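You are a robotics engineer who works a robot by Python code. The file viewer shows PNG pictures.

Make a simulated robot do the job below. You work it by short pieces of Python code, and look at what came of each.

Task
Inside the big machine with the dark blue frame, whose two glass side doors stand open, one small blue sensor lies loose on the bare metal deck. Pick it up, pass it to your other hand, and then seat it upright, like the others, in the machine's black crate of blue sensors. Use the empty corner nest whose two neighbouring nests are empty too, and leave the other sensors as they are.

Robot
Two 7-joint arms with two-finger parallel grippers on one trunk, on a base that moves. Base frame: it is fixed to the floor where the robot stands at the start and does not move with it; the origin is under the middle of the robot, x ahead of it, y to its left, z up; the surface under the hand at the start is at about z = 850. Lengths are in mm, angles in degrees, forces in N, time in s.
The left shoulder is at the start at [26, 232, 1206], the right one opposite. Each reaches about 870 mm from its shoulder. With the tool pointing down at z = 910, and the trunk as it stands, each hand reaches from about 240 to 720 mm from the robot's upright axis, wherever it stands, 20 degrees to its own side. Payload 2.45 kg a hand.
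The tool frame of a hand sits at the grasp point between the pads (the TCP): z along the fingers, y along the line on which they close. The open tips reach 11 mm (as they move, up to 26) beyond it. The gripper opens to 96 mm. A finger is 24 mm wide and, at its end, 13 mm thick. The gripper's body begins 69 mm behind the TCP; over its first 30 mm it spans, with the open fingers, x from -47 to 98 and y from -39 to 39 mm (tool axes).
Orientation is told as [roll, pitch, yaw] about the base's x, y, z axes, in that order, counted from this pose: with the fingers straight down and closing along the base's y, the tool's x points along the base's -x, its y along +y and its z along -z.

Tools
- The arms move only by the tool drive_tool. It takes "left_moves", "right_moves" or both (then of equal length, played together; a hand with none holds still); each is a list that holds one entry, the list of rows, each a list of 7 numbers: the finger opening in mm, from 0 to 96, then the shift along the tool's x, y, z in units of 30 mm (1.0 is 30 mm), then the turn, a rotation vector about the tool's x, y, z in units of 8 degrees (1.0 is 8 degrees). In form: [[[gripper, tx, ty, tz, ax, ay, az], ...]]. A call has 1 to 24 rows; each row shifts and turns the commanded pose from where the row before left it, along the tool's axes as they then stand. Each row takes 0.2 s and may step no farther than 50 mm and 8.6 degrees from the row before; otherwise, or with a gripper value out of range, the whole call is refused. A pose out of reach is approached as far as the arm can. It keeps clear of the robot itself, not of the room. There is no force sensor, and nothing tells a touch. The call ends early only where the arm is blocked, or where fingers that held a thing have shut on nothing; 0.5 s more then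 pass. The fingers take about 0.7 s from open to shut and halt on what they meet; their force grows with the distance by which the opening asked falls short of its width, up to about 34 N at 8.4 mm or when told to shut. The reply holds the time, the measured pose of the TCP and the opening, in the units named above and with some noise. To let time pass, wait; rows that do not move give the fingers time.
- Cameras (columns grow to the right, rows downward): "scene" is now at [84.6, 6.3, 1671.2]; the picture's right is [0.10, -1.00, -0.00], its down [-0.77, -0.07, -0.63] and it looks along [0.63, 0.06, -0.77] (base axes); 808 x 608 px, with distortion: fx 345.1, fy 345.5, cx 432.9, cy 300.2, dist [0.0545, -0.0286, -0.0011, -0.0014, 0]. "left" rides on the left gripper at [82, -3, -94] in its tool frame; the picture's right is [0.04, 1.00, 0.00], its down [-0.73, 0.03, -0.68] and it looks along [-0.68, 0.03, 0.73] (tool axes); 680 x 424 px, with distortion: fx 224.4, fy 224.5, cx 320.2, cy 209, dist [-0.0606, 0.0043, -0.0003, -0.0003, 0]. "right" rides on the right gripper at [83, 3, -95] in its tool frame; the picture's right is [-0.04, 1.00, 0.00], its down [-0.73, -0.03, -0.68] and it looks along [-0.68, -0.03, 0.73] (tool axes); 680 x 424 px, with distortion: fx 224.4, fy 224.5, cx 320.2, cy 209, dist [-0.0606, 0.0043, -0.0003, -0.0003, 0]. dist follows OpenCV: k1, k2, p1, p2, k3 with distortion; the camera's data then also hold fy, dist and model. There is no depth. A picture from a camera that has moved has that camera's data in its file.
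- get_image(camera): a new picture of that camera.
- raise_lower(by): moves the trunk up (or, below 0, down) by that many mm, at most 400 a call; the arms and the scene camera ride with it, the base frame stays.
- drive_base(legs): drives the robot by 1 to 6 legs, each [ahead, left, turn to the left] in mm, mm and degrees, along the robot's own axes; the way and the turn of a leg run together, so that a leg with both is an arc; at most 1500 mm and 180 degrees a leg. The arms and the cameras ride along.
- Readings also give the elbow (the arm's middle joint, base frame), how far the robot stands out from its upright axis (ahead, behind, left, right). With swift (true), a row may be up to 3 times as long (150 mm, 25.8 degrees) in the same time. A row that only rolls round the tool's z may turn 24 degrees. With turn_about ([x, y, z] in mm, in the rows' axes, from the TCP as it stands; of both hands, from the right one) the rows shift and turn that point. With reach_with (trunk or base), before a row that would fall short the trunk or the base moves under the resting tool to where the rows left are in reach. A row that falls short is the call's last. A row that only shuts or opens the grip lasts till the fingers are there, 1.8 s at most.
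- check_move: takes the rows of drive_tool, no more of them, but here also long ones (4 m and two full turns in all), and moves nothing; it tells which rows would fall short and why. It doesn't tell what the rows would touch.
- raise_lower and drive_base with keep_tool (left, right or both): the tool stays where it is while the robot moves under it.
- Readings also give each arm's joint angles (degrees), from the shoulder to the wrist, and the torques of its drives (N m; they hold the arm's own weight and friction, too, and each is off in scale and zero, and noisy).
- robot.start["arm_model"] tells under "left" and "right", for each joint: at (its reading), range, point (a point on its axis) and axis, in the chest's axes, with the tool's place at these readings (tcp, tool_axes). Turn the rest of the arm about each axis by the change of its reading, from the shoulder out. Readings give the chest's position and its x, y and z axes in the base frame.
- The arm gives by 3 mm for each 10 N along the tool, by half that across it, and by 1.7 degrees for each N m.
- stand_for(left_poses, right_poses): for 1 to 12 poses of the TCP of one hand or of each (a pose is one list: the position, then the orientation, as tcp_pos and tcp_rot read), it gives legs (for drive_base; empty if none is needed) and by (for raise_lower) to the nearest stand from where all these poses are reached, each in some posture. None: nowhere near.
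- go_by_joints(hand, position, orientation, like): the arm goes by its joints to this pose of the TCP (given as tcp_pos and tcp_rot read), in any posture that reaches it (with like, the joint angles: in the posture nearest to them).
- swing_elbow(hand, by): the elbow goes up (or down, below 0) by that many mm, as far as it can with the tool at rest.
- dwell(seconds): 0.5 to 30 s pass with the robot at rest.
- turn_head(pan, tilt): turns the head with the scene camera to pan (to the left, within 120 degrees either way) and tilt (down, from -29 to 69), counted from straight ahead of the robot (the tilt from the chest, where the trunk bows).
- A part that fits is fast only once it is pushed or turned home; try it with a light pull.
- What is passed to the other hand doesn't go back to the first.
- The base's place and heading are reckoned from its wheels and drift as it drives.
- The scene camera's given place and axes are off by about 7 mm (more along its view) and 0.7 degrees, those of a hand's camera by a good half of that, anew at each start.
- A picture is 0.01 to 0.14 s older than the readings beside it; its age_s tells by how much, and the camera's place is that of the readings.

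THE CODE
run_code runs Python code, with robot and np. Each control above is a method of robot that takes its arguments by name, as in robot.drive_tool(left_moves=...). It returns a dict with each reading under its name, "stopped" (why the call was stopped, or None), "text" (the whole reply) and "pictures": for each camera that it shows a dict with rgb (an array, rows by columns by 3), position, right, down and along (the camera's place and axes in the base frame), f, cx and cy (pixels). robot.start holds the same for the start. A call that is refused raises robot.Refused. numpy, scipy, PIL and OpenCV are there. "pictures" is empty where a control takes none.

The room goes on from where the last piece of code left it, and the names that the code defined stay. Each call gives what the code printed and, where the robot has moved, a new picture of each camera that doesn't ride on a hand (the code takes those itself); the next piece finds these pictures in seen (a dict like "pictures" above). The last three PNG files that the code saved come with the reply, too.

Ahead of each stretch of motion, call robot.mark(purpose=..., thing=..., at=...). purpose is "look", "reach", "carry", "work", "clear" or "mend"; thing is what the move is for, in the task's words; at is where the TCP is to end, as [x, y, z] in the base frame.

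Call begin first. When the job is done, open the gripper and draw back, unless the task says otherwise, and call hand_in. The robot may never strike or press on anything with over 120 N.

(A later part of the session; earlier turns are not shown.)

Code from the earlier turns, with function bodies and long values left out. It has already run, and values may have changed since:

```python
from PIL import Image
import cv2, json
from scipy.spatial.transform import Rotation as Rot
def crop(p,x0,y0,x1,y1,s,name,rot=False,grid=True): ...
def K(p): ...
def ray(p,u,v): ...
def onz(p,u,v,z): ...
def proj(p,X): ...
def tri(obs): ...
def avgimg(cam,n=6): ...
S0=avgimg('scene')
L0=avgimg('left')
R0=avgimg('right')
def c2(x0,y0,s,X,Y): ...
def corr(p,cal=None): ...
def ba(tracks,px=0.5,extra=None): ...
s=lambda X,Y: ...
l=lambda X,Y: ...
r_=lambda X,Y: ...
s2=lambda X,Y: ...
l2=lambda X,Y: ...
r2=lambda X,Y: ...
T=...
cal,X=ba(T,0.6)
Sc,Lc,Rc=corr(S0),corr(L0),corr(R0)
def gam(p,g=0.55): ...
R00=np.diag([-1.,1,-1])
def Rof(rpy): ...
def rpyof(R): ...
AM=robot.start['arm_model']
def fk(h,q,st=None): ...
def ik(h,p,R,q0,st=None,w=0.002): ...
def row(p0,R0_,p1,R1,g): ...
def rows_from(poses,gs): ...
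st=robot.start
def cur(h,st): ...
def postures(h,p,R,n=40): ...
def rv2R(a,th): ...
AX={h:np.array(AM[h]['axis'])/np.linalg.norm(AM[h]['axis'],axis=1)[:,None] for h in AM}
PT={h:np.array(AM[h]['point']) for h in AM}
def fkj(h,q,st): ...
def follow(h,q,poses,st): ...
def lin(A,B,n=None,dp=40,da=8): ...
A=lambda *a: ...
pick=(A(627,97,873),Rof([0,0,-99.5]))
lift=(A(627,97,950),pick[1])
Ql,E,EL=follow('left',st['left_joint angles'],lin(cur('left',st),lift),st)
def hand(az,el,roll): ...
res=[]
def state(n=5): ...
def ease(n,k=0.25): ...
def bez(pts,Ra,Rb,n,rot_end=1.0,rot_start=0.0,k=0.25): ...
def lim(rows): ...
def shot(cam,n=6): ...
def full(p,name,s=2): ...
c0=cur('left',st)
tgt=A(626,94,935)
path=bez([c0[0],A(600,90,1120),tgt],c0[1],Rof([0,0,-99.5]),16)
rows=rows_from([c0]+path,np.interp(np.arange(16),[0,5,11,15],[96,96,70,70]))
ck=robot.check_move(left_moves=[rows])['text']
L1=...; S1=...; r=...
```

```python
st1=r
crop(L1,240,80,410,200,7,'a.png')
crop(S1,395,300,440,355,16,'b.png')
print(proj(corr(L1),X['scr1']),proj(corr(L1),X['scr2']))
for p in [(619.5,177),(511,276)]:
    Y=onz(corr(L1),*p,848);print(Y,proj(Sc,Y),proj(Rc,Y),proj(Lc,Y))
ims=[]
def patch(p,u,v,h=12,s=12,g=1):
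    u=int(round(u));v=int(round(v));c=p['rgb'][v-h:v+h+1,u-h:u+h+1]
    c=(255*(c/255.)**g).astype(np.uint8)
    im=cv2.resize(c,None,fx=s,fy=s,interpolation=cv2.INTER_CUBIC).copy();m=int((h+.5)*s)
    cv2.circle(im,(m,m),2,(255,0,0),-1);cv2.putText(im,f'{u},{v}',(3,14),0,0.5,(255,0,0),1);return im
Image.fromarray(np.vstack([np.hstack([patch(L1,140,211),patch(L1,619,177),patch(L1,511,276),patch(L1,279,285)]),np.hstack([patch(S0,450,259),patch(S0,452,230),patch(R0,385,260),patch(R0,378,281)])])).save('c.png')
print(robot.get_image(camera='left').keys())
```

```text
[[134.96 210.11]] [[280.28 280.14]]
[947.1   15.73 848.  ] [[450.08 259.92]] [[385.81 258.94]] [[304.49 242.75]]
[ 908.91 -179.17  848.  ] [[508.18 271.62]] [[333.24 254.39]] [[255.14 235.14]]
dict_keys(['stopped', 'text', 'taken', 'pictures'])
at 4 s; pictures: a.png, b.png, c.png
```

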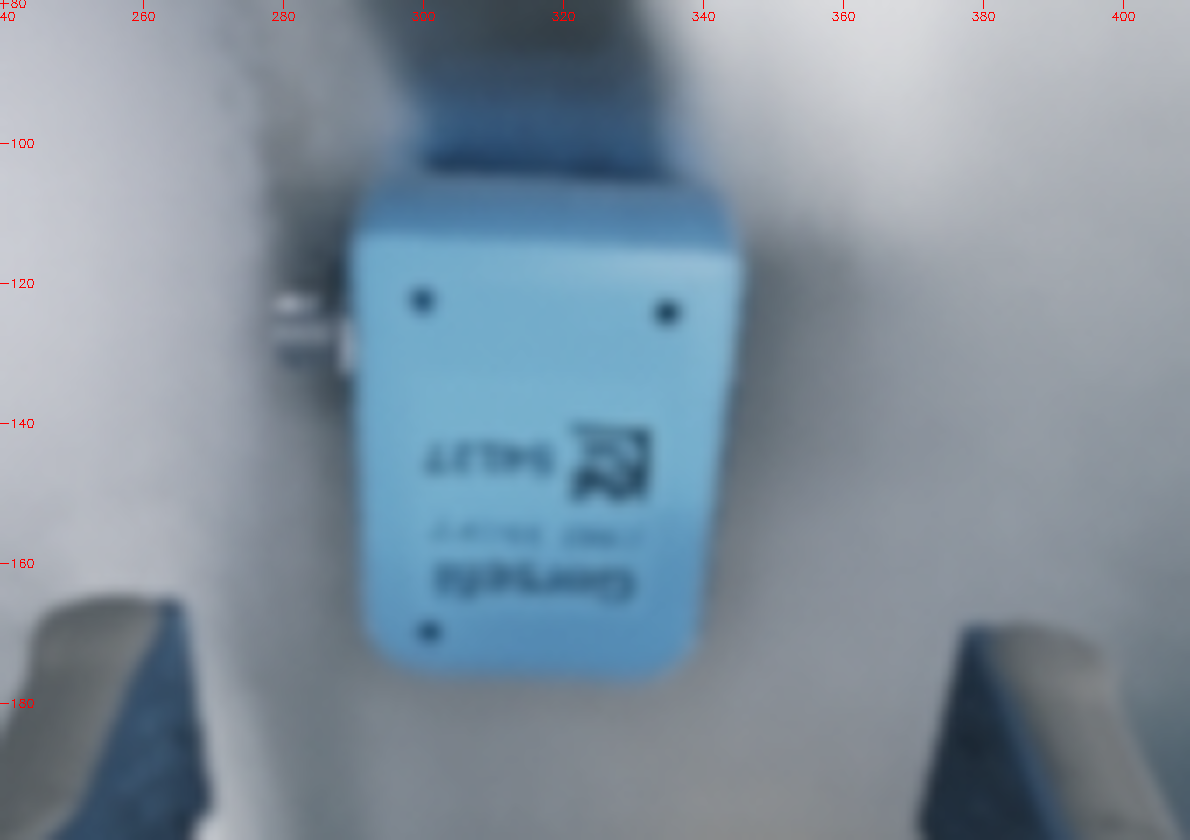

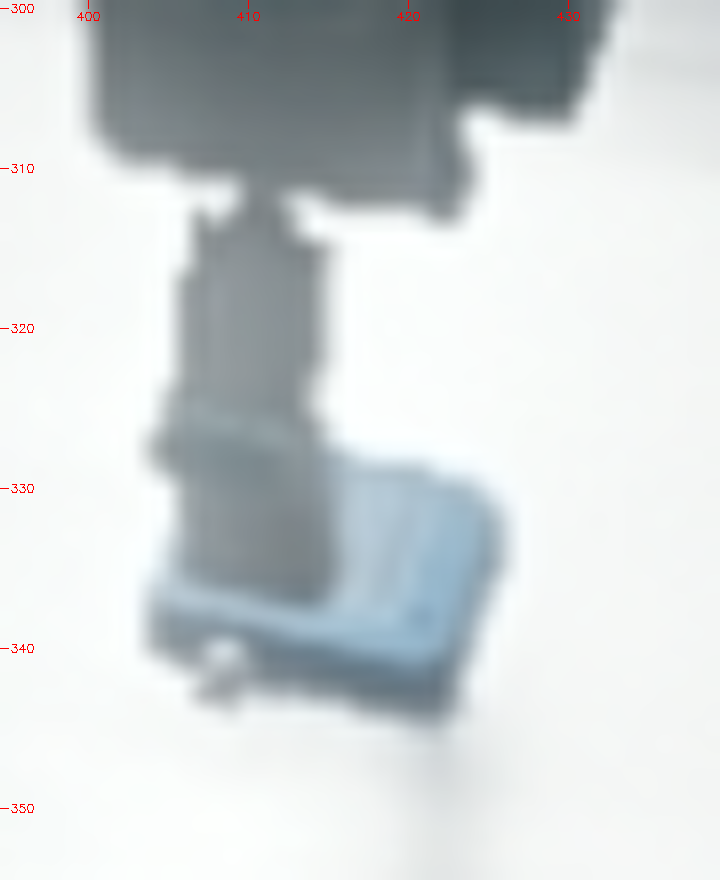

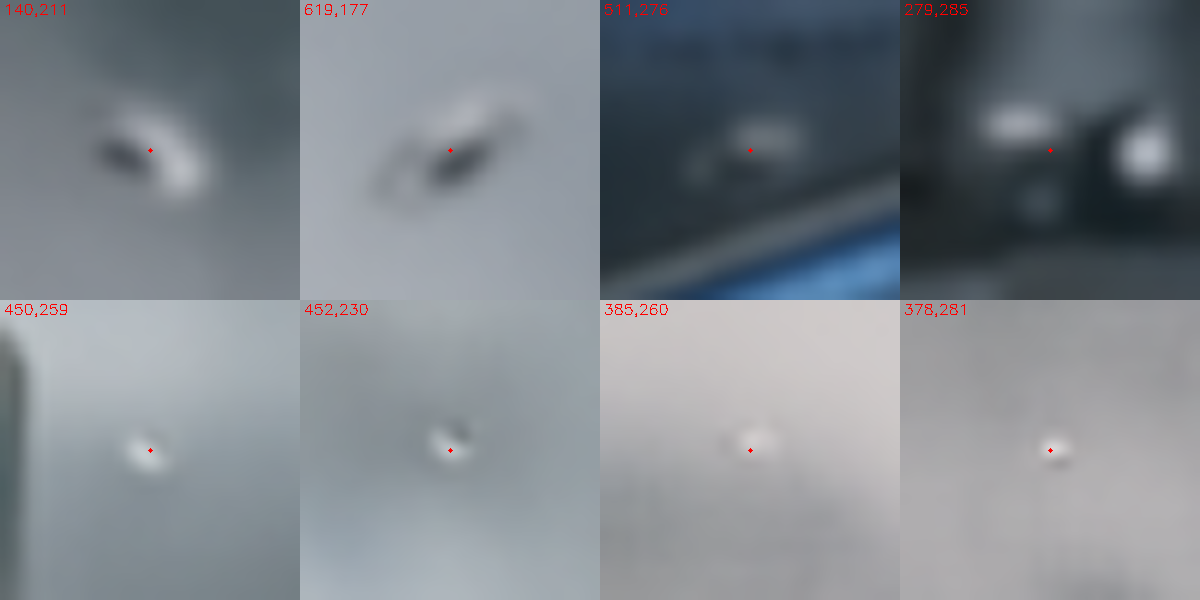

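```python
l1=lambda X,Y:(L1,*c2(240,80,7,X,Y))
T['scr1'].append((L1,138.3,211.6))
T['scr4']=[(L1,619.5,178.2),(S0,450.2,258.8),(R0,385.3,259.6)]
T['hTB']=[l1(429,631),(S0,*c2(390,310,18,566,512)),(S1,*c2(395,300,16,422,614))]
T['hBB']=[l1(422,300),(R0,*c2(420,170,22,592,472))]
T['qr']=[l1(611,464),(S0,*c2(390,310,18,460,380))]
T['senc'].append(l1(351,232))
cal,X=ba(T,0.6)
CAL=cal
L1c=corr(L1)
pL,RL=cur('left',st1)
for z in [864,867,870]:
  print(z)
  for nm,a in [('bb',(351,234)),('bf',(742,252)),('b-top',(360,600)),('f-top',(702,610)),('t1',(430,676)),('t2',(640,682)),('hBB',(422,300)),('hBF',(667,312)),('hTB',(429,631))]:
    Y=onz(L1c,*l1(*a)[1:],z);print(nm,Y,RL.T@(Y-pL))
for a in [(430,170),(660,180)]:
    Y=onz(L1c,*l1(*a)[1:],848);print('foot',Y,RL.T@(Y-pL))
for a in [(272,295),(275,368)]:
    Y=onz(L1c,*l1(*a)[1:],858);print('stub',Y,RL.T@(Y-pL))
def intool(p,pose,u,v,ax,val):
    o,d=ray(p,u,v);o=pose[1].T@(o-pose[0]);d=pose[1].T@d;return o+d*(val-o[ax])/d[ax]
for pp in (L1,L1c):
  print([intool(pp,(pL,RL),*l1(*a)[1:],0,11) for a in [(182,600),(963,627)]])
for pp in (L0,corr(L0)):
  print([intool(pp,cur('left',st),*a,0,11) for a in [(241.5,174),(401.8,178.7)]])
```

```text
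scene [ 1.64 -0.36  0.89  0.1   0.7   0.17]
left [ 0.23 -0.59 -8.24  0.12 -0.18 -0.06]
right [-0.35 -0.47  3.32  0.07  0.07 -0.1 ]
scr1 [400.24  34.53 847.49] sd [1.4 1.2 2.5] [0.4, 0.4, 0.5, 0.5]
scr2 [ 524.59 -150.58  841.67] sd [3.3 1.7 6.3] [0.3, 0.3, 0.1]
scr3 [572.69 244.38 850.98] sd [3.7 3.7 5.8] [0.0, 0.0]
sw1 [376.98 202.83 865.57] sd [1.9 2.3 4.4] [0.4, 0.4, 0.0]
sw2 [376.68 291.92 864.76] sd [2.  2.7 4.5] [0.2, 0.2, 0.1]
tip1 [360.36 172.97 846.74] sd [1.9 2.1 4.5] [0.4, 0.5, 0.1]
tip2 [359.52 262.16 848.5 ] sd [2.  2.6 4.5] [0.1, 0.2, 0.1]
senc [607.6  125.02 865.47] sd [1.2 1.3 3.1] [0.4, 0.6, 0.6, 0.3]
c1r4 [ 643.49 -257.2  1061.16] sd [5.7 2.5 5.3] [0.0, 0.0]
c1r3 [ 683.77 -259.03 1057.25] sd [6.2 2.6 5.4] [0.2, 0.2]
c1r2 [ 720.7  -258.84 1056.8 ] sd [6.5 2.6 5.4] [0.0, 0.0]
c1r1 [ 754.61 -258.07 1059.2 ] sd [6.8 2.7 5.3] [0.0, 0.0]
c2r5 [ 611.58 -321.58 1058.53] sd [4.6 3.3 4.8] [0.3, 0.3, 0.3]
c2r4 [ 645.86 -321.11 1059.96] sd [6.5 3.5 5.9] [0.0, 0.0]
c2r1 [ 752.93 -319.91 1060.56] sd [7.5 3.5 5.7] [0.2, 0.2]
c3r1 [ 754.04 -382.46 1059.18] sd [8.1 4.5 6.1] [0.2, 0.2]
pin16 [ 593.34 -244.78 1007.47] sd [5.6 2.5 6.4] [0.1, 0.1]
pin26 [ 590.03 -305.94 1011.54] sd [4.4 3.2 5.3] [0.1, 0.1, 0.1]
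ps1 [ 483.11 -228.9  1074.91] sd [2.7 2.  4. ] [0.3, 0.3, 0.2]
ps2 [ 483.47 -258.27 1074.22] sd [2.9 2.3 4.2] [0.1, 0.1, 0.1]
h1 [ 536.61 -214.08 1055.82] sd [4.3 1.9 5.2] [0.0, 0.0]
h2 [ 520.36 -230.58 1055.08] sd [3.1 2.1 4.2] [0.1, 0.1, 0.3]
y1 [ 678.39 -204.96 1055.36] sd [5.6 2.  5. ] [0.2, 0.1]
y2 [ 678.53 -224.31 1056.58] sd [5.7 2.2 5.1] [0.1, 0.1]
y3 [ 625.12 -224.03 1052.84] sd [5.3 2.1 5.2] [0.1, 0.1]
scr4 [950.37  14.23 847.41] sd [3.7 2.1 3.6] [0.0, 0.0, 0.0]
hTB [607.12  77.83 868.95] sd [1.2 1.4 3. ] [0.1, 0.1, 0.2]
hBB [613.99 118.43 869.14] sd [1.2 1.5 3.3] [0.0, 0.0]
qr [631.51  96.26 867.27] sd [1.3 1.6 3.6] [0.1, 0.3]
864
bb [607.14 124.5  864.  ] [ 27.89 -24.77  69.7 ]
bf [647.99 117.26 864.  ] [27.71 16.72 69.7 ]
b-top [598.5   80.38 864.  ] [-17.06 -25.77  69.7 ]
f-top [640.49  73.48 864.  ] [-16.71  16.78  69.7 ]
t1 [605.02  68.1  864.  ] [-28.05 -17.25  69.7 ]
t2 [631.76  63.7  864.  ] [-27.83   9.84  69.7 ]
hBB [613.25 116.49 864.  ] [ 21.04 -17.38  69.7 ]
hBF [639.49 111.74 864.  ] [20.82  9.28 69.7 ]
hTB [606.16  74.81 864.  ] [-21.24 -17.27  69.7 ]
867
bb [607.68 125.48 867.  ] [ 28.95 -24.41  66.7 ]
bf [647.81 118.37 867.  ] [28.77 16.35 66.7 ]
b-top [599.2   82.15 867.  ] [-15.2  -25.39  66.7 ]
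f-top [640.44  75.37 867.  ] [-14.85  16.41  66.7 ]
t1 [605.6   70.08 867.  ] [-25.99 -17.02  66.7 ]
t2 [631.87  65.77 867.  ] [-25.78   9.59  66.7 ]
hBB [613.68 117.62 867.  ] [ 22.23 -17.15  66.7 ]
hBF [639.46 112.95 867.  ] [22.01  9.04 66.7 ]
hTB [606.72  76.68 867.  ] [-19.3  -17.04  66.7 ]
870
bb [608.22 126.46 870.  ] [ 30.01 -24.04  63.7 ]
bf [647.62 119.48 870.  ] [29.84 15.98 63.7 ]
b-top [599.89  83.91 870.  ] [-13.34 -25.    63.7 ]
f-top [640.39  77.26 870.  ] [-13.    16.04  63.7 ]
t1 [606.18  72.07 870.  ] [-23.94 -16.79  63.7 ]
t2 [631.97  67.83 870.  ] [-23.72   9.35  63.7 ]
hBB [614.12 118.75 870.  ] [ 23.41 -16.91  63.7 ]
hBF [639.42 114.16 870.  ] [23.2  8.8 63.7]
hTB [607.28  78.54 870.  ] [-17.37 -16.81  63.7 ]
foot [614.63 125.08 848.  ] [ 29.74 -17.48  85.7 ]
foot [640.25 120.64 848.  ] [29.72  8.51 85.7 ]
stub [595.78 117.08 858.  ] [ 18.65 -34.7   75.7 ]
stub [594.   108.66 858.  ] [ 10.05 -35.03  75.7 ]
[array([ 11.  , -32.9 ,  19.03]), array([11.  , 32.49, 19.25])]
[array([ 11.  , -35.98,  23.49]), array([11.  , 35.21, 23.79])]
[array([ 11.  , -42.84,   9.15]), array([11.  , 46.79,  9.38])]
[array([ 11.  , -46.91,  12.73]), array([11.  , 50.6 , 13.09])]
at 4 s; pictures: none, as the robot has not moved
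```

```python
g=pL+RL@A(-6.2,-4.0,0);g[2]=877
Rg=Rof([0,0,-99.9])
path=bez([pL,A(g[0],g[1],915),g],RL,Rg,5)
rows=rows_from([(pL,RL)]+path,[70,70,66,62,58])+[[0,0,0,0,0,0,0]]
print(g,lim(rows))
robot.mark(purpose='reach',thing='loose blue sensor',at=[float(x) for x in g])
r=robot.drive_tool(left_moves=[rows]);print(r['text']);st2=r
L2=shot('left');full(L2,'a.png')
```

```text
[621.8   87.37 877.  ] (np.float64(14.0), np.float64(0.0))
time: 6.2
left_tcp_pos: [619.0, 89.0, 878.3]
left_tcp_rot: [-0.1, 0.1, -99.8]
left_finger_gap: 42.1
left_joint angles: [83.2, 11.6, -96.5, 52.4, 88.2, -78.4, -58.2]
left_joint torques: [20.67, -0.45, 7.92, -0.63, 0.11, -0.2, 0.02]
left_elbow: [362.7, 272.7, 1151.5]
right_tcp_pos: [323.1, -206.4, 1236.2]
right_tcp_rot: [0.1, 0.1, 0.0]
right_finger_gap: 95.9
right_joint angles: [-9.2, 140.5, 40.3, 120.9, -37.3, 80.3, -130.1]
right_joint torques: [12.0, 4.23, 4.25, -7.98, 0.03, 0.13, -0.08]
right_elbow: [101.6, -437.4, 1473.9]
left joints allow a turn about the tool's z of: [110.0, -230.0]
trunk travel left (down, up): [-374.0, 193.0]
robot x, y, heading: [2.1, 2.2, 0.2]
stands out: [674.0, 276.0, 344.0, 516.0]
chest position: [9.9, -2.2, 1206.3]
chest axes: [[0.9995, 0.0, -0.0323], [0.0, 1.0, 0.0011], [0.0323, -0.0011, 0.9995]]
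head pan, tilt: [5.5, 50.5]
at 6 s; pictures: scene, a.png
```

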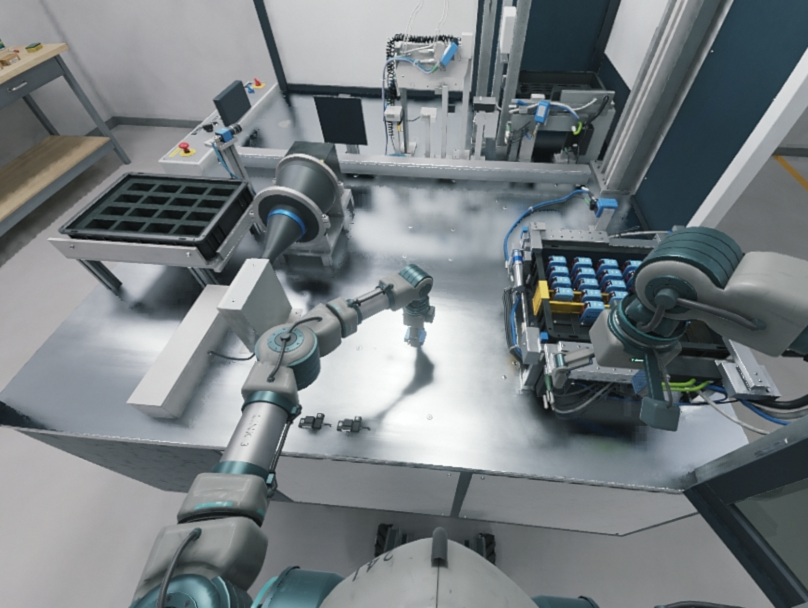

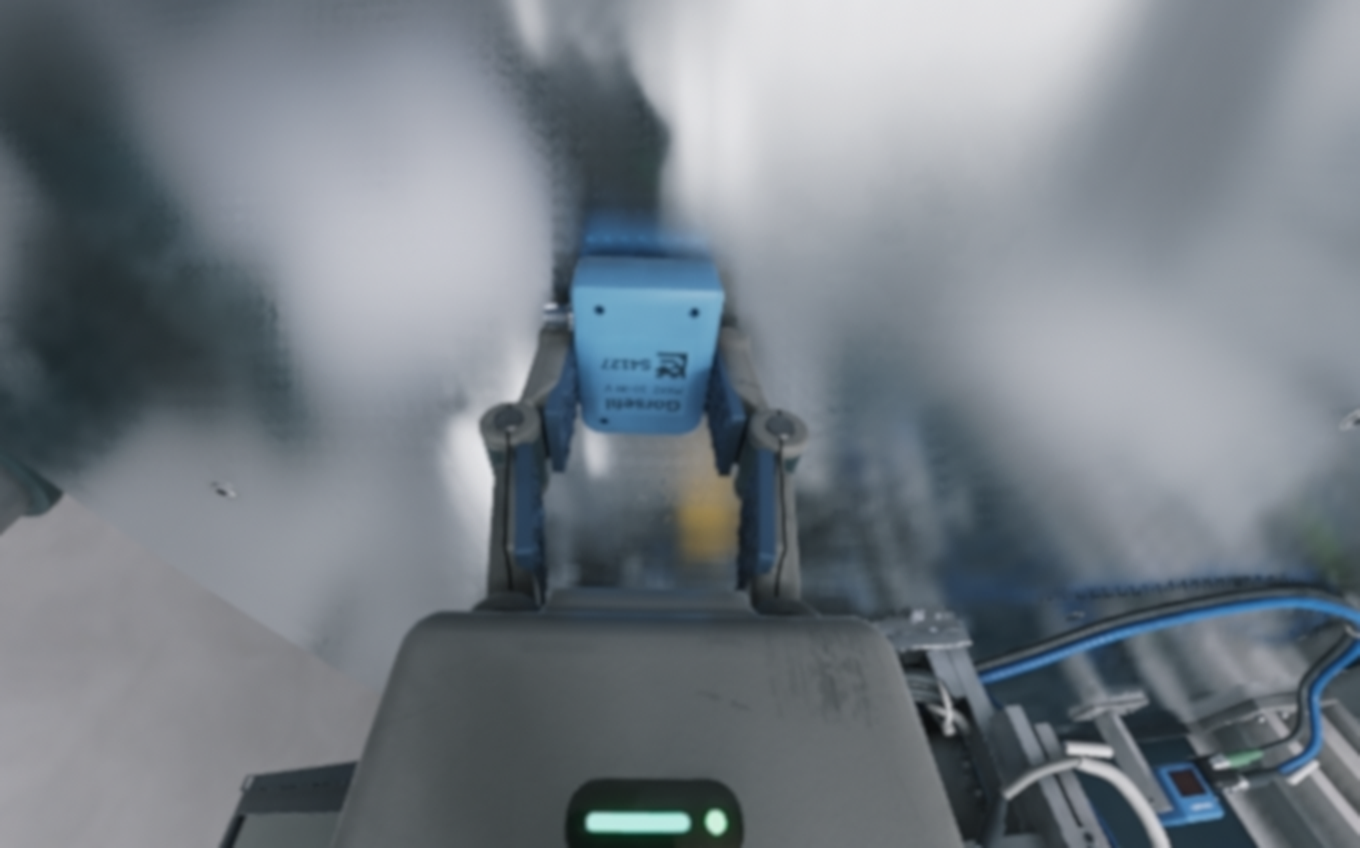

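```python
crop(L2,250,110,400,240,7,'a.png')
def blob(p,u,v,h=4,dark=True):
    g=p['rgb'].astype(float).mean(2)
    for it in range(3):
        ui,vi=int(round(u)),int(round(v));w=g[vi-h:vi+h+1,ui-h:ui+h+1]
        w=(-w if dark else w);b=np.median(np.r_[w[0],w[-1],w[:,0],w[:,-1]]);w=np.clip(w-b-0.3*(w.max()-b),0,None)
        yy,xx=np.mgrid[-h:h+1,-h:h+1];u=ui+(w*xx).sum()/w.sum();v=vi+(w*yy).sum()/w.sum()
    return (p,u,v)
PL2=cur('left',st2)
L2c=corr(L2)
for nm,a in [('hBB',(299,155)),('hBF',(347,156)),('hTB',(302,210))]:
    b=blob(L2,*a);print(nm,b[1:],intool(L2c,PL2,*b[1:],2,10))
for nm,a in [('bb',(285.5,142)),('bf',(362,145)),('top',(320,216))]:
    print(nm,intool(L2c,PL2,*a,2,10))
print('foot',intool(L2c,PL2,322,128,2,30))
CL=(A(621,88.6,878.3),Rof([0,0,-99.6]))
def plan(c,az,el,roll):
    u,f,w=hand(az,el,roll)
    RLh=np.array([-u,f,-w]).T;RRh=np.array([f,-w,-u]).T
    # c: sensor centre. left tcp: 7 toward top, 20 along w
    return (c+7*u+20*w,RLh),(c+27*u,RRh),u,f,w
for args in [(A(520,-20,1130),80,40,15),(A(500,-20,1150),80,40,15),(A(520,0,1150),80,35,20),(A(500,0,1150),85,40,20)]:
    HL,HR,u,f,w=plan(*args)
    pre=(HR[0]+75*u,HR[1])
    Q1,E1,EL1=follow('left',st2['left_joint angles'],lin(CL,HL),st2)
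    Q2,E2,EL2=follow('right',st2['right_joint angles'],lin(cur('right',st2),pre)+lin(pre,HR),st2)
    print(args,E1,E2,Q1[-1].round(0),Q2[-1].round(0),EL1[-1][[3,5]].round(0),EL2[-1][[3,5]].round(0),EL2[:,3,:].round(0)[::3].tolist())
    print(robot.check_move(left_moves=[rows_from([CL,HL,HL],0)],right_moves=[rows_from([cur('right',st2),pre,HR],50)])['text'])
```

```text
hBB (np.float64(299.2360069244085), np.float64(154.58972879399886)) [ 26.07 -11.16  10.  ]
hBF (np.float64(346.81643588519285), np.float64(155.93739720940104)) [26.35 15.06 10.  ]
hTB (np.float64(301.49958395739725), np.float64(210.04493260109834)) [-15.49 -10.55  10.  ]
bb [ 33.24 -18.26  10.  ]
bf [33.25 22.39 10.  ]
top [-20.55   2.1   10.  ]
foot [33.29  1.1  30.  ]
(array([ 520.,  -20., 1130.]), 80, 40, 15) 0.13061736846456953 0.08801505774216258 [ 84.  28. -88. 129.   6. -82.  36.] [-51. 145.  50. 100. -18.  33. -45.] [[ 341.  366. 1167.]
 [ 310.   50. 1179.]] [[ 272. -412. 1370.]
 [ 489. -196. 1280.]] [[121.0, -434.0, 1471.0], [159.0, -430.0, 1457.0], [186.0, -428.0, 1442.0], [203.0, -428.0, 1429.0], [215.0, -428.0, 1420.0], [225.0, -426.0, 1413.0]]
every row is in reach
(array([ 500.,  -20., 1150.]), 80, 40, 15) 0.15499017395439071 0.07295985709787518 [ 88.  28. -88. 133.   9. -86.  38.] [-45. 145.  48. 104. -14.  33. -45.] [[ 344.  363. 1187.]
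 [ 290.   50. 1199.]] [[ 255. -414. 1391.]
 [ 469. -196. 1300.]] [[120.0, -434.0, 1471.0], [154.0, -430.0, 1459.0], [177.0, -429.0, 1447.0], [191.0, -429.0, 1438.0], [199.0, -429.0, 1432.0], [205.0, -427.0, 1428.0]]
every row is in reach
(array([ 520.,    0., 1150.]), 80, 35, 20) 0.16871154564221974 0.12082007284042623 [ 90.  33. -87. 131.  18. -78.  30.] [-52. 145.  52. 101. -12.  31. -44.] [[ 331.  393. 1202.]
 [ 317.   75. 1218.]] [[ 274. -410. 1368.]
 [ 487. -189. 1284.]] [[122.0, -434.0, 1470.0], [163.0, -429.0, 1455.0], [190.0, -428.0, 1439.0], [207.0, -428.0, 1426.0], [217.0, -428.0, 1418.0], [226.0, -426.0, 1412.0]]
every row is in reach
(array([ 500.,    0., 1150.]), 85, 40, 20) 0.1421770935790214 0.11588755907217838 [ 91.  30. -88. 134.  16. -86.  39.] [-52. 145.  56. 100. -21.  38. -37.] [[ 338.  377. 1202.]
 [ 292.   63. 1214.]] [[ 276. -409. 1368.]
 [ 484. -178. 1300.]] [[122.0, -433.0, 1471.0], [163.0, -428.0, 1456.0], [192.0, -425.0, 1441.0], [210.0, -424.0, 1428.0], [221.0, -423.0, 1419.0], [229.0, -421.0, 1413.0]]
every row is in reach
at 6 s; pictures: scene, a.png
```

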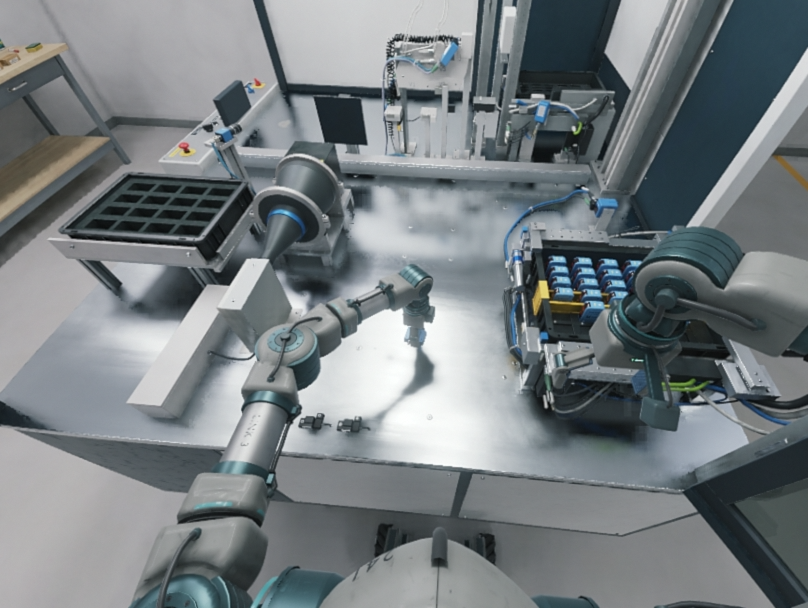

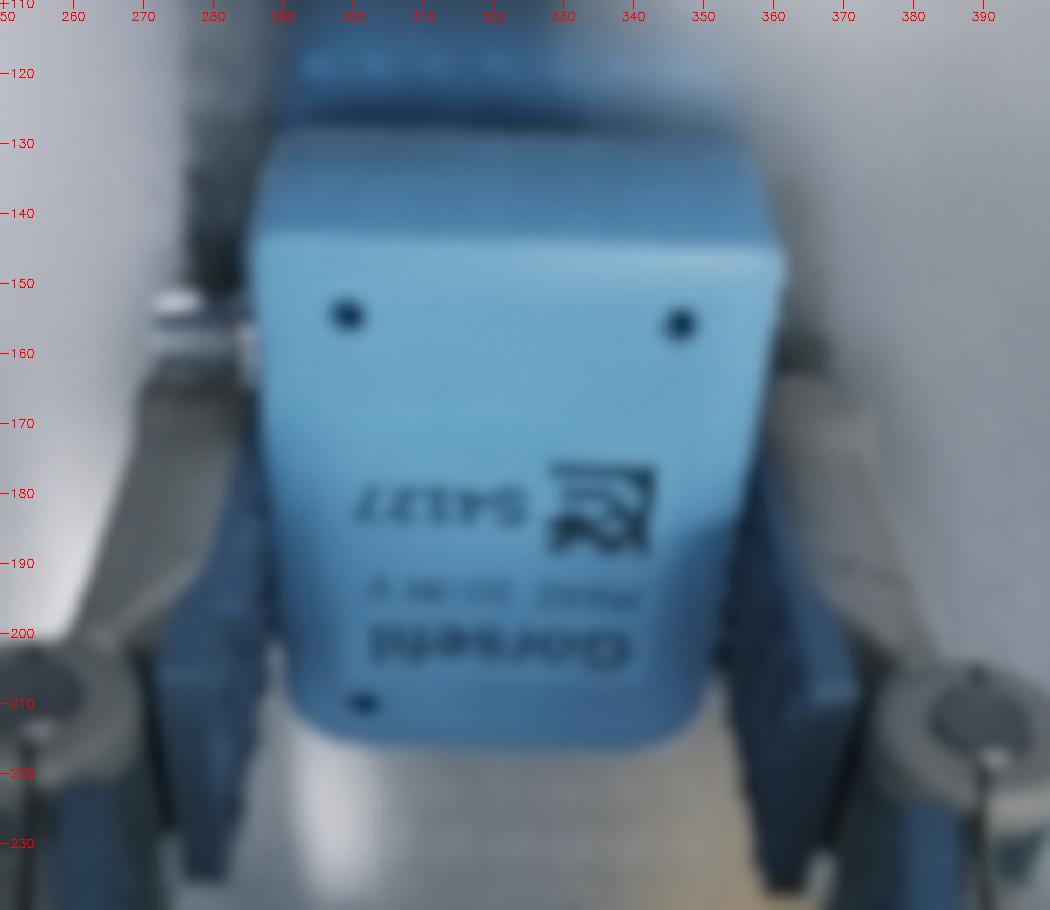

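```python
HL,HR,u,f,w=plan(A(520,-20,1140),80,40,15)
CR=(A(323.1,-206.1,1236.1),Rof([0,0.1,0]))
pre=(HR[0]+65*u,HR[1])
n=20
pl=bez([CL[0],CL[0]+A(0,0,150),HL[0]-50*u,HL[0]],CL[1],HL[1],n,rot_start=0.1,k=0.2)
pr=bez([CR[0],pre[0]+90*u,pre[0]],CR[1],pre[1],n,k=0.2)
rl=rows_from([CL]+pl,0);rr=rows_from([CR]+pr,np.interp(np.arange(n),[0,6,15,19],[96,96,46,46]))
print(lim(rl),lim(rr))
ck=robot.check_move(left_moves=[rl],right_moves=[rr])['text'];print(ck)
if ck.startswith('every'):
    robot.mark(purpose='carry',thing='blue sensor, to the other hand',at=[float(x) for x in HL[0]])
    r=robot.drive_tool(left_moves=[rl],right_moves=[rr]);print(r['text']);st3=r;CL=pl[-1];CR=pr[-1]
    print(CL[0],rpyof(CL[1]),CR[0],rpyof(CR[1]))
    L3=shot('left');S3=shot('scene');R3=shot('right');full(L3,'a.png');full(R3,'b.png')
```

```text
(np.float64(19.1), np.float64(5.4)) (np.float64(13.9), np.float64(7.1))
every row is in reach
time: 11.3
left_tcp_pos: [498.8, -17.4, 1150.3]
left_tcp_rot: [75.2, -40.0, -100.2]
left_finger_gap: 42.1
left_joint angles: [85.7, 28.4, -87.0, 130.7, 7.7, -83.0, 35.9]
left_joint torques: [15.32, -0.34, 10.9, -0.86, -1.26, 0.02, 0.05]
left_elbow: [341.5, 369.3, 1176.9]
right_tcp_pos: [506.7, -88.1, 1203.2]
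right_tcp_rot: [-17.0, 47.7, -122.8]
right_finger_gap: 46.3
right_joint angles: [-39.1, 141.1, 43.2, 101.2, -9.8, 41.1, -49.2]
right_joint torques: [21.77, 3.21, 6.41, -6.52, 0.89, -0.16, -0.09]
right_elbow: [225.5, -430.5, 1406.7]
left joints allow a turn about the tool's z of: [280.0, -210.0]
right joints allow a turn about the tool's z of: [230.0, -150.0]
trunk travel left (down, up): [-374.0, 193.0]
robot x, y, heading: [2.1, 2.2, 0.2]
stands out: [547.0, 276.0, 429.0, 515.0]
chest position: [10.1, -1.9, 1206.3]
chest axes: [[0.9995, 0.0, -0.0324], [0.0, 1.0, 0.0008], [0.0324, -0.0008, 0.9995]]
head pan, tilt: [5.5, 50.5]
[ 500.62  -18.65 1148.46] [  75.  -40. -100.] [ 507.76  -89.41 1199.14] [ -17.14   47.73 -122.63]
at 11 s; pictures: scene, a.png, b.png
```

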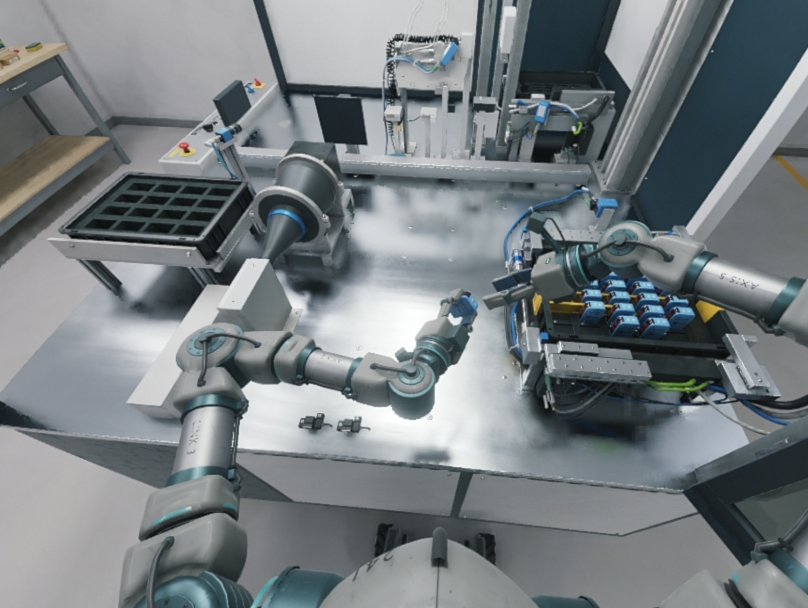

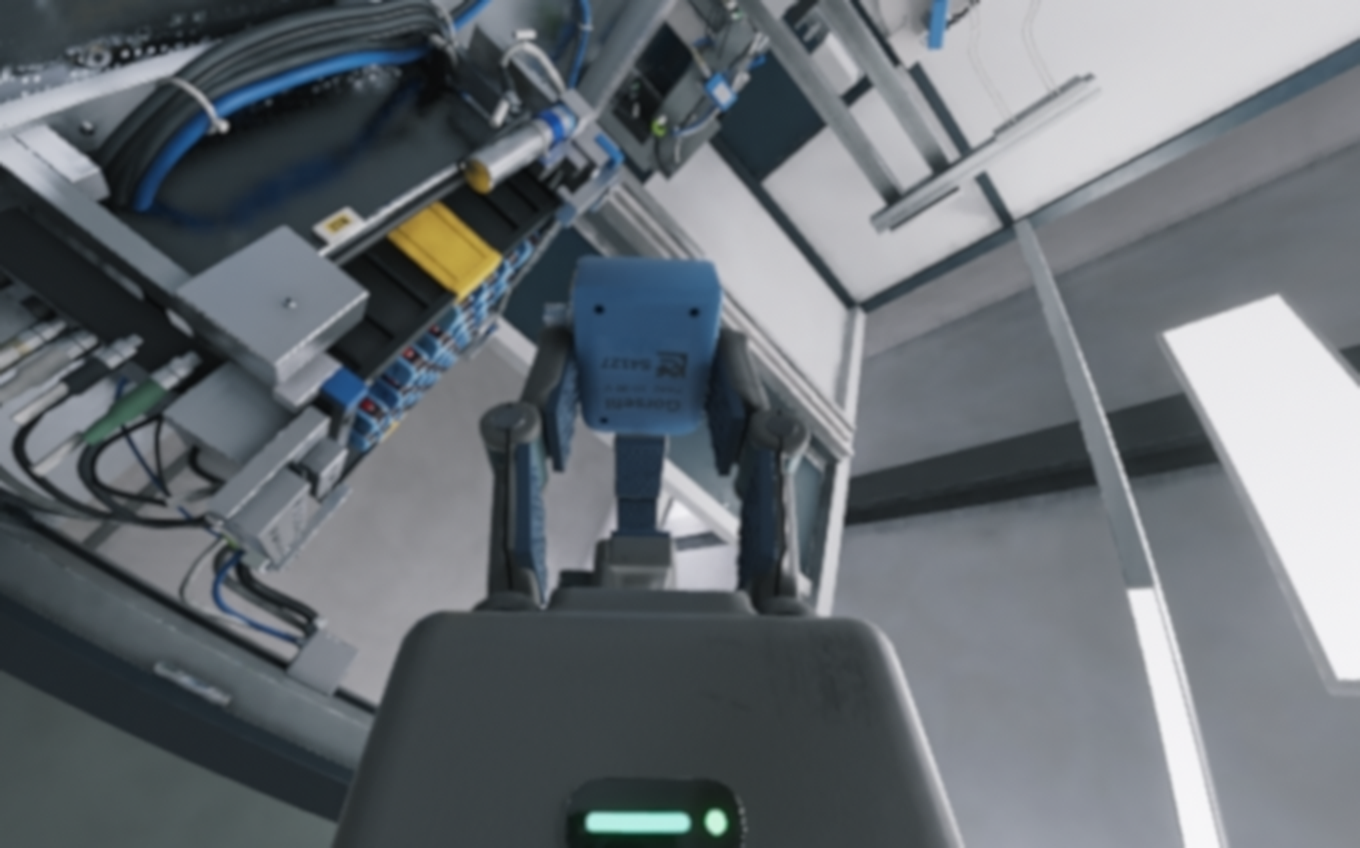

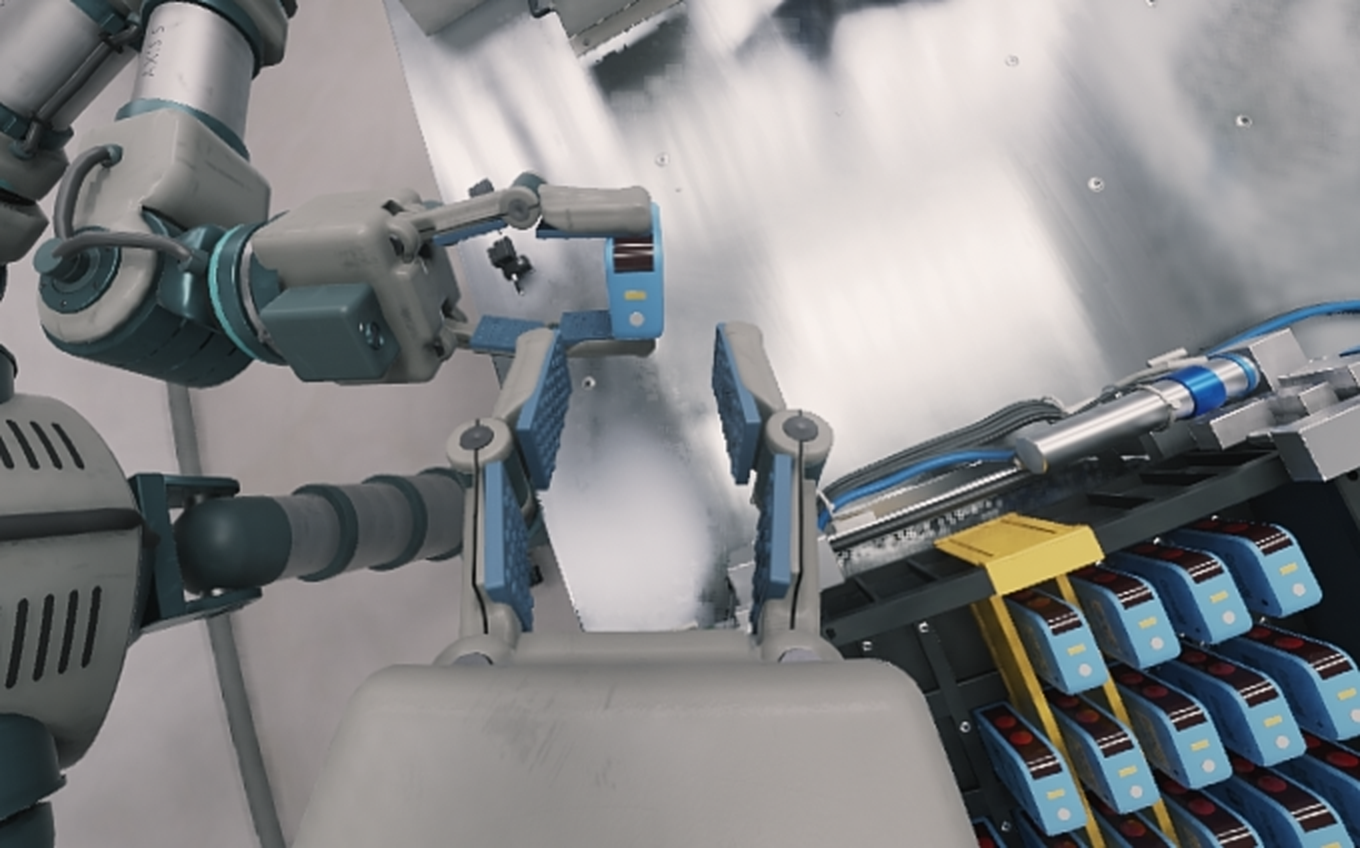

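```python
crop(R3,240,80,400,200,8,'a.png')
crop(gam(R3,0.6),400,250,680,424,5,'b.png')
crop(S3,530,260,720,380,7,'c.png')
```

```text
at 11 s; pictures: a.png, b.png, c.png
```

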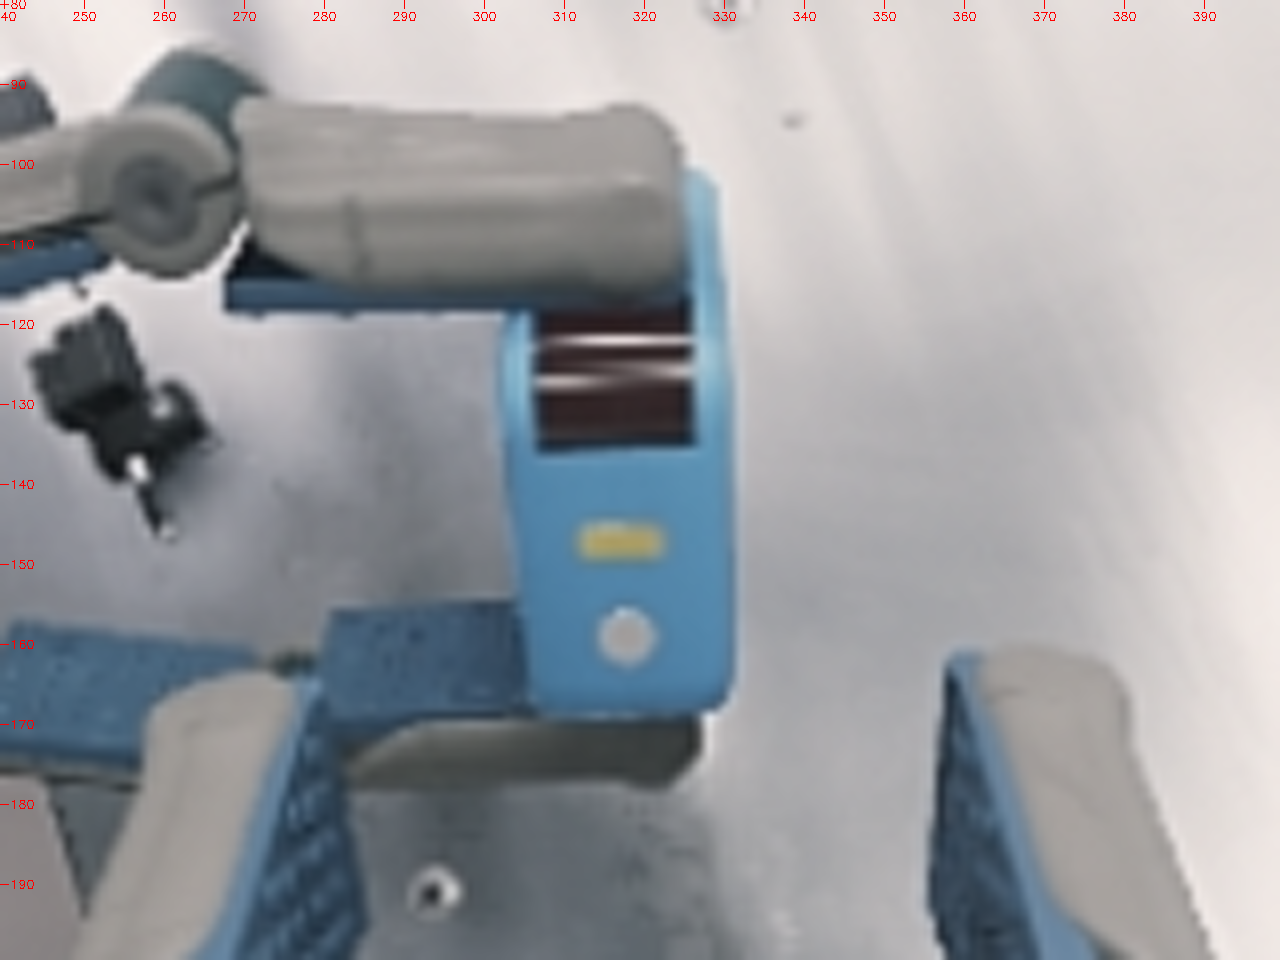

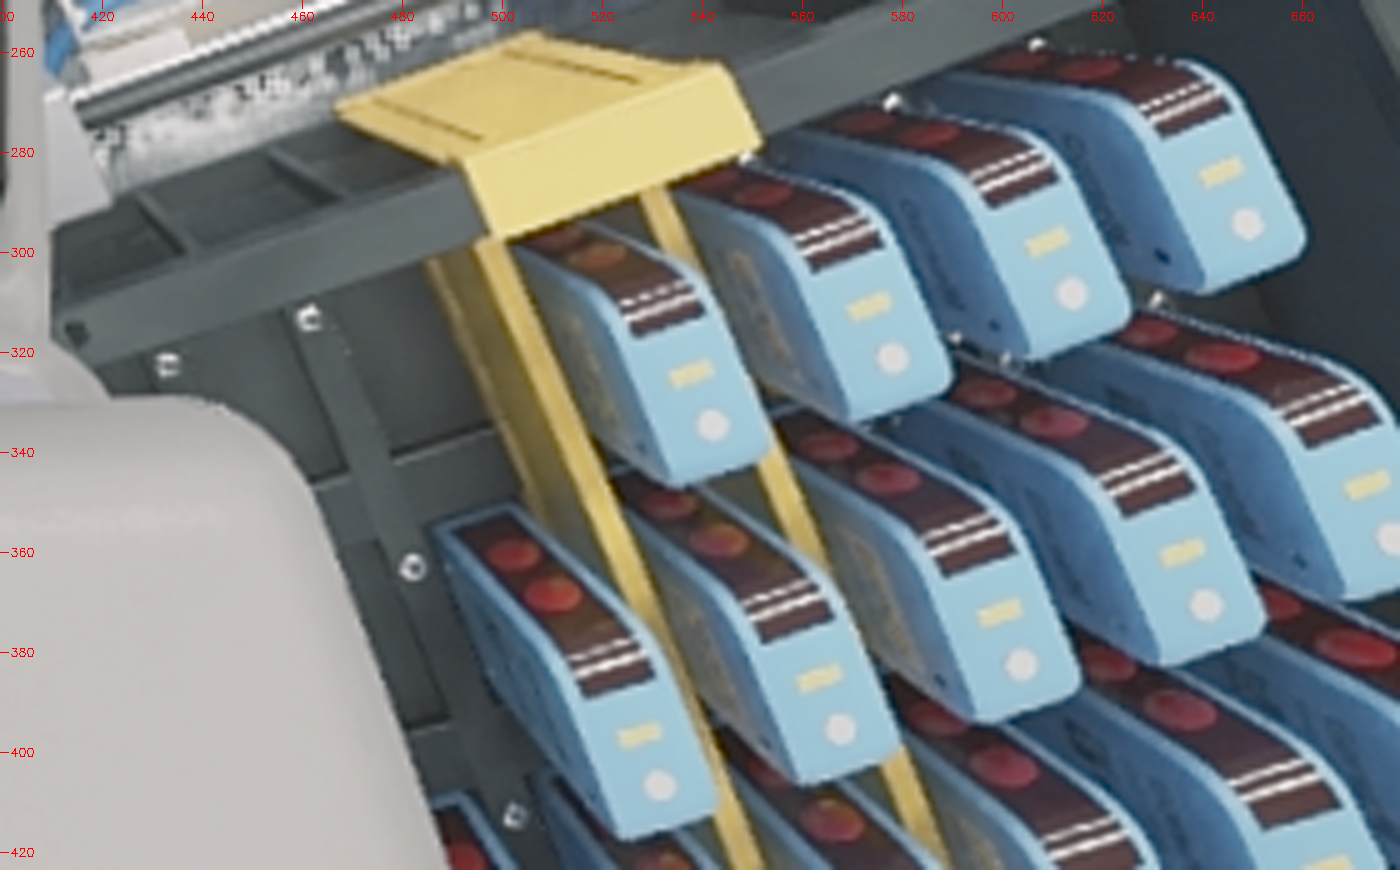

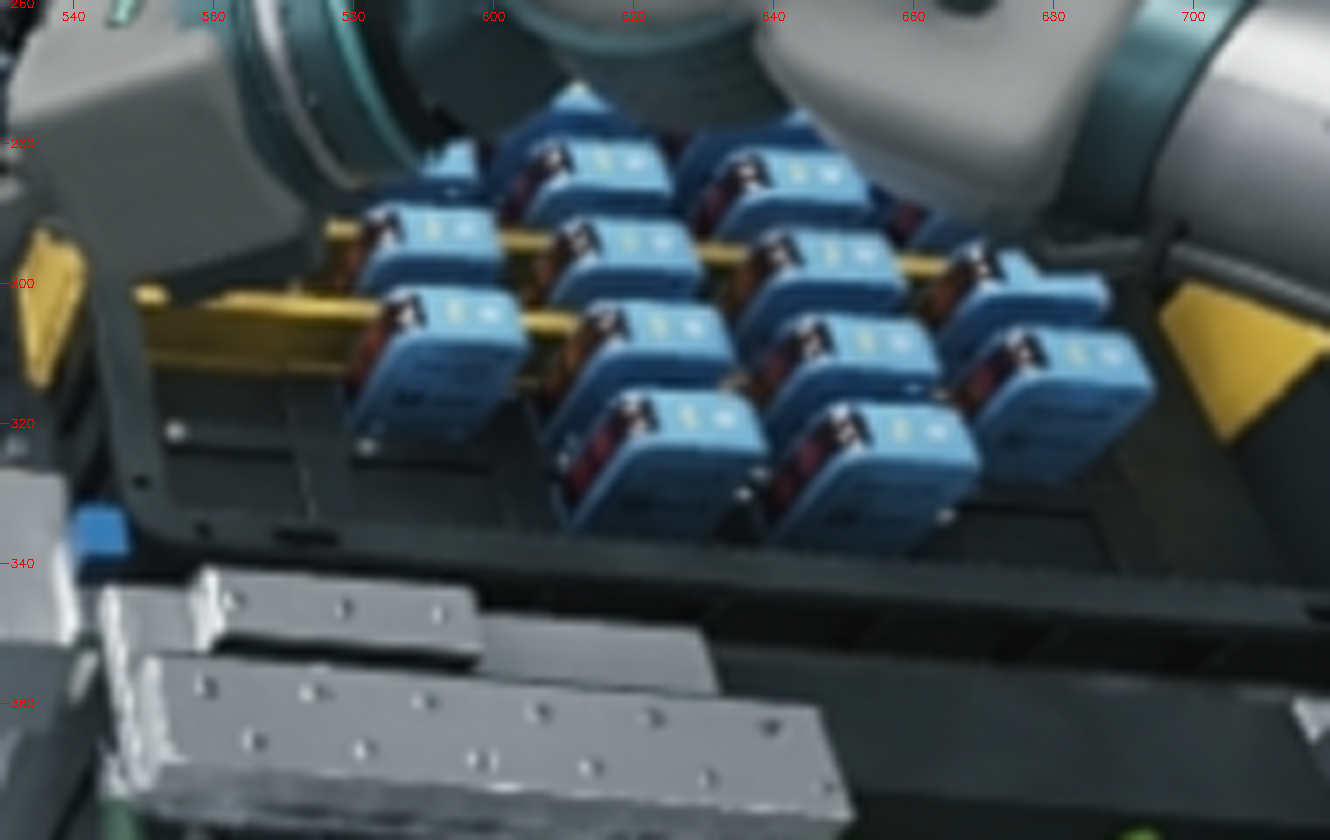

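```python
r3=lambda X,Y:(R3,*c2(400,250,5,X,Y)); r3a=lambda X,Y:(R3,*c2(240,80,8,X,Y))
for k,a in {'c1r4':(691,376),'c1r3':(869,307),'c1r2':(1047,242),'c1r1':(1221,173),'c2r5':(640,736),'c2r4':(819,680),'c2r1':(1367,486),'pin16':(308,318),'pin26':(413,567),'h1':(76,333),'y1':(720,64),'y2':(763,146),'y3':(498,240)}.items():
    T[k].append(r3(*a))
T['scr1'].append(r3a(433,893));T['scr3'].append((R3,330.3,79.7));T['scr4'].append((R3,547.7,91.8));T['tip1'].append(r3a(167,535))
T['scr5']=[(R3,621.7,60.2),(S0,452.3,229.3),(R0,378.4,281.2)]
T['scr1'].append((L2,110,244))
cal,X=ba(T,0.6);CAL=cal
R3c=corr(R3);PR3=cur('right',st3);PL3=cur('left',st3)
top=PL3[0]+PL3[1]@A(-21,2,20);tt=PR3[1].T@(top-PR3[0]);print('top by left',tt, np.degrees(Rot.from_matrix(PR3[1].T@PL3[1]@(HL[1].T@HR[1])).as_rotvec()))
for nm,a in [('led',(621,541)),('btn',(627,636)),('l1',(505,450)),('r1',(736,445)),('l2',(524,670)),('r2',(735,670)),('w1',(538,452)),('w2',(696,446))]:
    print(nm,intool(R3c,PR3,*r3a(*a)[1:],2,tt[2]))
print([intool(R3c,PR3,*r3a(*a)[1:],0,11) for a in [(320,678),(948,655)]])
L3c=corr(L3)
for nm,a in [('hBB',(299,155)),('hBF',(347,156)),('hTB',(302,210))]:
    b=blob(L3,*a);print(nm,b[1:],intool(L3c,PL3,*b[1:],2,10))
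print('far finger of right hand seen by left',[intool(L3c,PR3,*a,1,23.1) for a in [(307.5,219),(332,219),(307.5,248),(329,249)]])
```

```text
scene [1.31 0.85 1.26 0.22 0.76 0.33]
left [ 1.71 -0.08 -8.82  0.06 -0.36  0.04]
right [ 1.36 -1.11  4.1  -0.07 -0.1  -0.11]
scr1 [400.81  34.94 848.14] sd [1.  0.8 1.4] [0.4, 0.4, 0.3, 0.6, 0.1, 0.3]
scr2 [ 524.52 -150.63  843.01] sd [2.9 1.3 5.4] [0.4, 0.3, 0.2]
scr3 [575.52 245.28 849.19] sd [1.7 2.4 3.3] [0.1, 0.1, 0.2]
sw1 [379.1  203.87 863.13] sd [1.4 2.  3.5] [0.4, 0.5, 0.0]
sw2 [379.15 293.47 861.87] sd [1.5 2.3 3.4] [0.0, 0.1, 0.1]
tip1 [361.72 173.09 846.35] sd [1.2 1.6 2.8] [0.3, 0.6, 0.4, 0.4]
tip2 [361.87 263.62 845.57] sd [1.4 2.2 3.5] [0.0, 0.0, 0.0]
senc [608.59 124.61 865.73] sd [1.1 1.  1.9] [0.4, 0.7, 0.6, 0.4]
c1r4 [ 642.31 -257.21 1062.73] sd [1.6 1.3 2.4] [0.2, 0.4, 0.2]
c1r3 [ 679.93 -258.04 1060.2 ] sd [1.9 1.4 2.5] [0.1, 0.2, 0.1]
c1r2 [ 715.52 -258.09 1060.86] sd [2.3 1.6 2.7] [0.2, 0.2, 0.1]
c1r1 [ 749.83 -257.3  1062.55] sd [2.8 1.7 2.9] [0.2, 0.0, 0.0]
c2r5 [ 607.14 -319.57 1062.84] sd [1.3 1.5 2.1] [0.3, 0.1, 0.6, 0.1]
c2r4 [ 642.12 -319.66 1063.18] sd [1.5 1.6 2.2] [0.1, 0.1, 0.0]
c2r1 [ 747.98 -318.73 1064.35] sd [2.6 2.1 2.7] [0.2, 0.4, 0.0]
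c3r1 [ 749.34 -380.76 1062.65] sd [6.7 3.4 4.8] [0.1, 0.1]
pin16 [ 589.05 -243.92 1012.45] sd [1.3 1.1 2.5] [0.3, 0.3, 0.2]
pin26 [ 588.71 -305.78 1013.75] sd [1.3 1.4 2.3] [0.5, 0.4, 0.1, 0.3]
ps1 [ 481.49 -228.   1077.  ] sd [1.9 1.3 2.5] [0.2, 0.3, 0.3]
ps2 [ 481.54 -257.05 1076.64] sd [2.  1.5 2.6] [0.2, 0.1, 0.3]
h1 [ 534.68 -213.17 1057.82] sd [1.  0.9 2.1] [0.2, 0.1, 0.2]
h2 [ 518.61 -229.78 1057.29] sd [2.2 1.4 2.8] [0.1, 0.1, 0.1]
y1 [ 674.34 -204.86 1058.82] sd [1.9 1.1 2.6] [0.3, 0.1, 0.1]
y2 [ 675.11 -223.03 1058.83] sd [1.9 1.2 2.6] [0.5, 0.4, 0.3]
y3 [ 621.55 -223.32 1056.04] sd [1.4 1.1 2.4] [0.2, 0.1, 0.0]
scr4 [952.7   12.06 847.11] sd [2.2 1.5 1.9] [0.2, 0.3, 0.4, 0.4]
hTB [607.96  77.44 869.48] sd [1.  1.1 2. ] [0.1, 0.1, 0.2]
hBB [614.93 117.88 869.13] sd [1.1 1.  2.1] [0.0, 0.1]
qr [632.47  95.81 867.75] sd [1.1 1.4 2.7] [0.1, 0.3]
scr5 [1121.86   13.47  840.67] sd [9.5 2.7 7.5] [0.2, 0.6, 0.1]
top by left [ 0.04 -0.6  65.23] [ 0.12  0.03 -0.19]
led [-1.21 -1.19 65.23]
btn [-11.48  -1.1   65.23]
l1 [  8.33 -11.39  65.23]
r1 [ 8.01  9.8  65.23]
l2 [-14.95 -11.59  65.23]
r2 [-15.73   9.54  65.23]
w1 [ 8.01 -8.38 65.23]
w2 [ 8.05  6.13 65.23]
[array([ 11.  , -21.94,  22.  ]), array([11.  , 23.75, 22.42])]
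hBB (np.float64(299.07749733380734), np.float64(154.29612513330963)) [ 25.31 -12.17  10.  ]
hBF (np.float64(346.61315081500237), np.float64(155.7847760721633)) [25.36 13.87 10.  ]
hTB (np.float64(301.5066132264529), np.float64(209.7058116232465)) [-16.11 -11.76  10.  ]
far finger of right hand seen by left [array([-11.42,  23.1 ,  27.31]), array([10.86, 23.1 , 28.08]), array([-11.67,  23.1 , -15.64]), array([ 10.82,  23.1 , -16.55])]
at 11 s; pictures: none, as the robot has not moved
```

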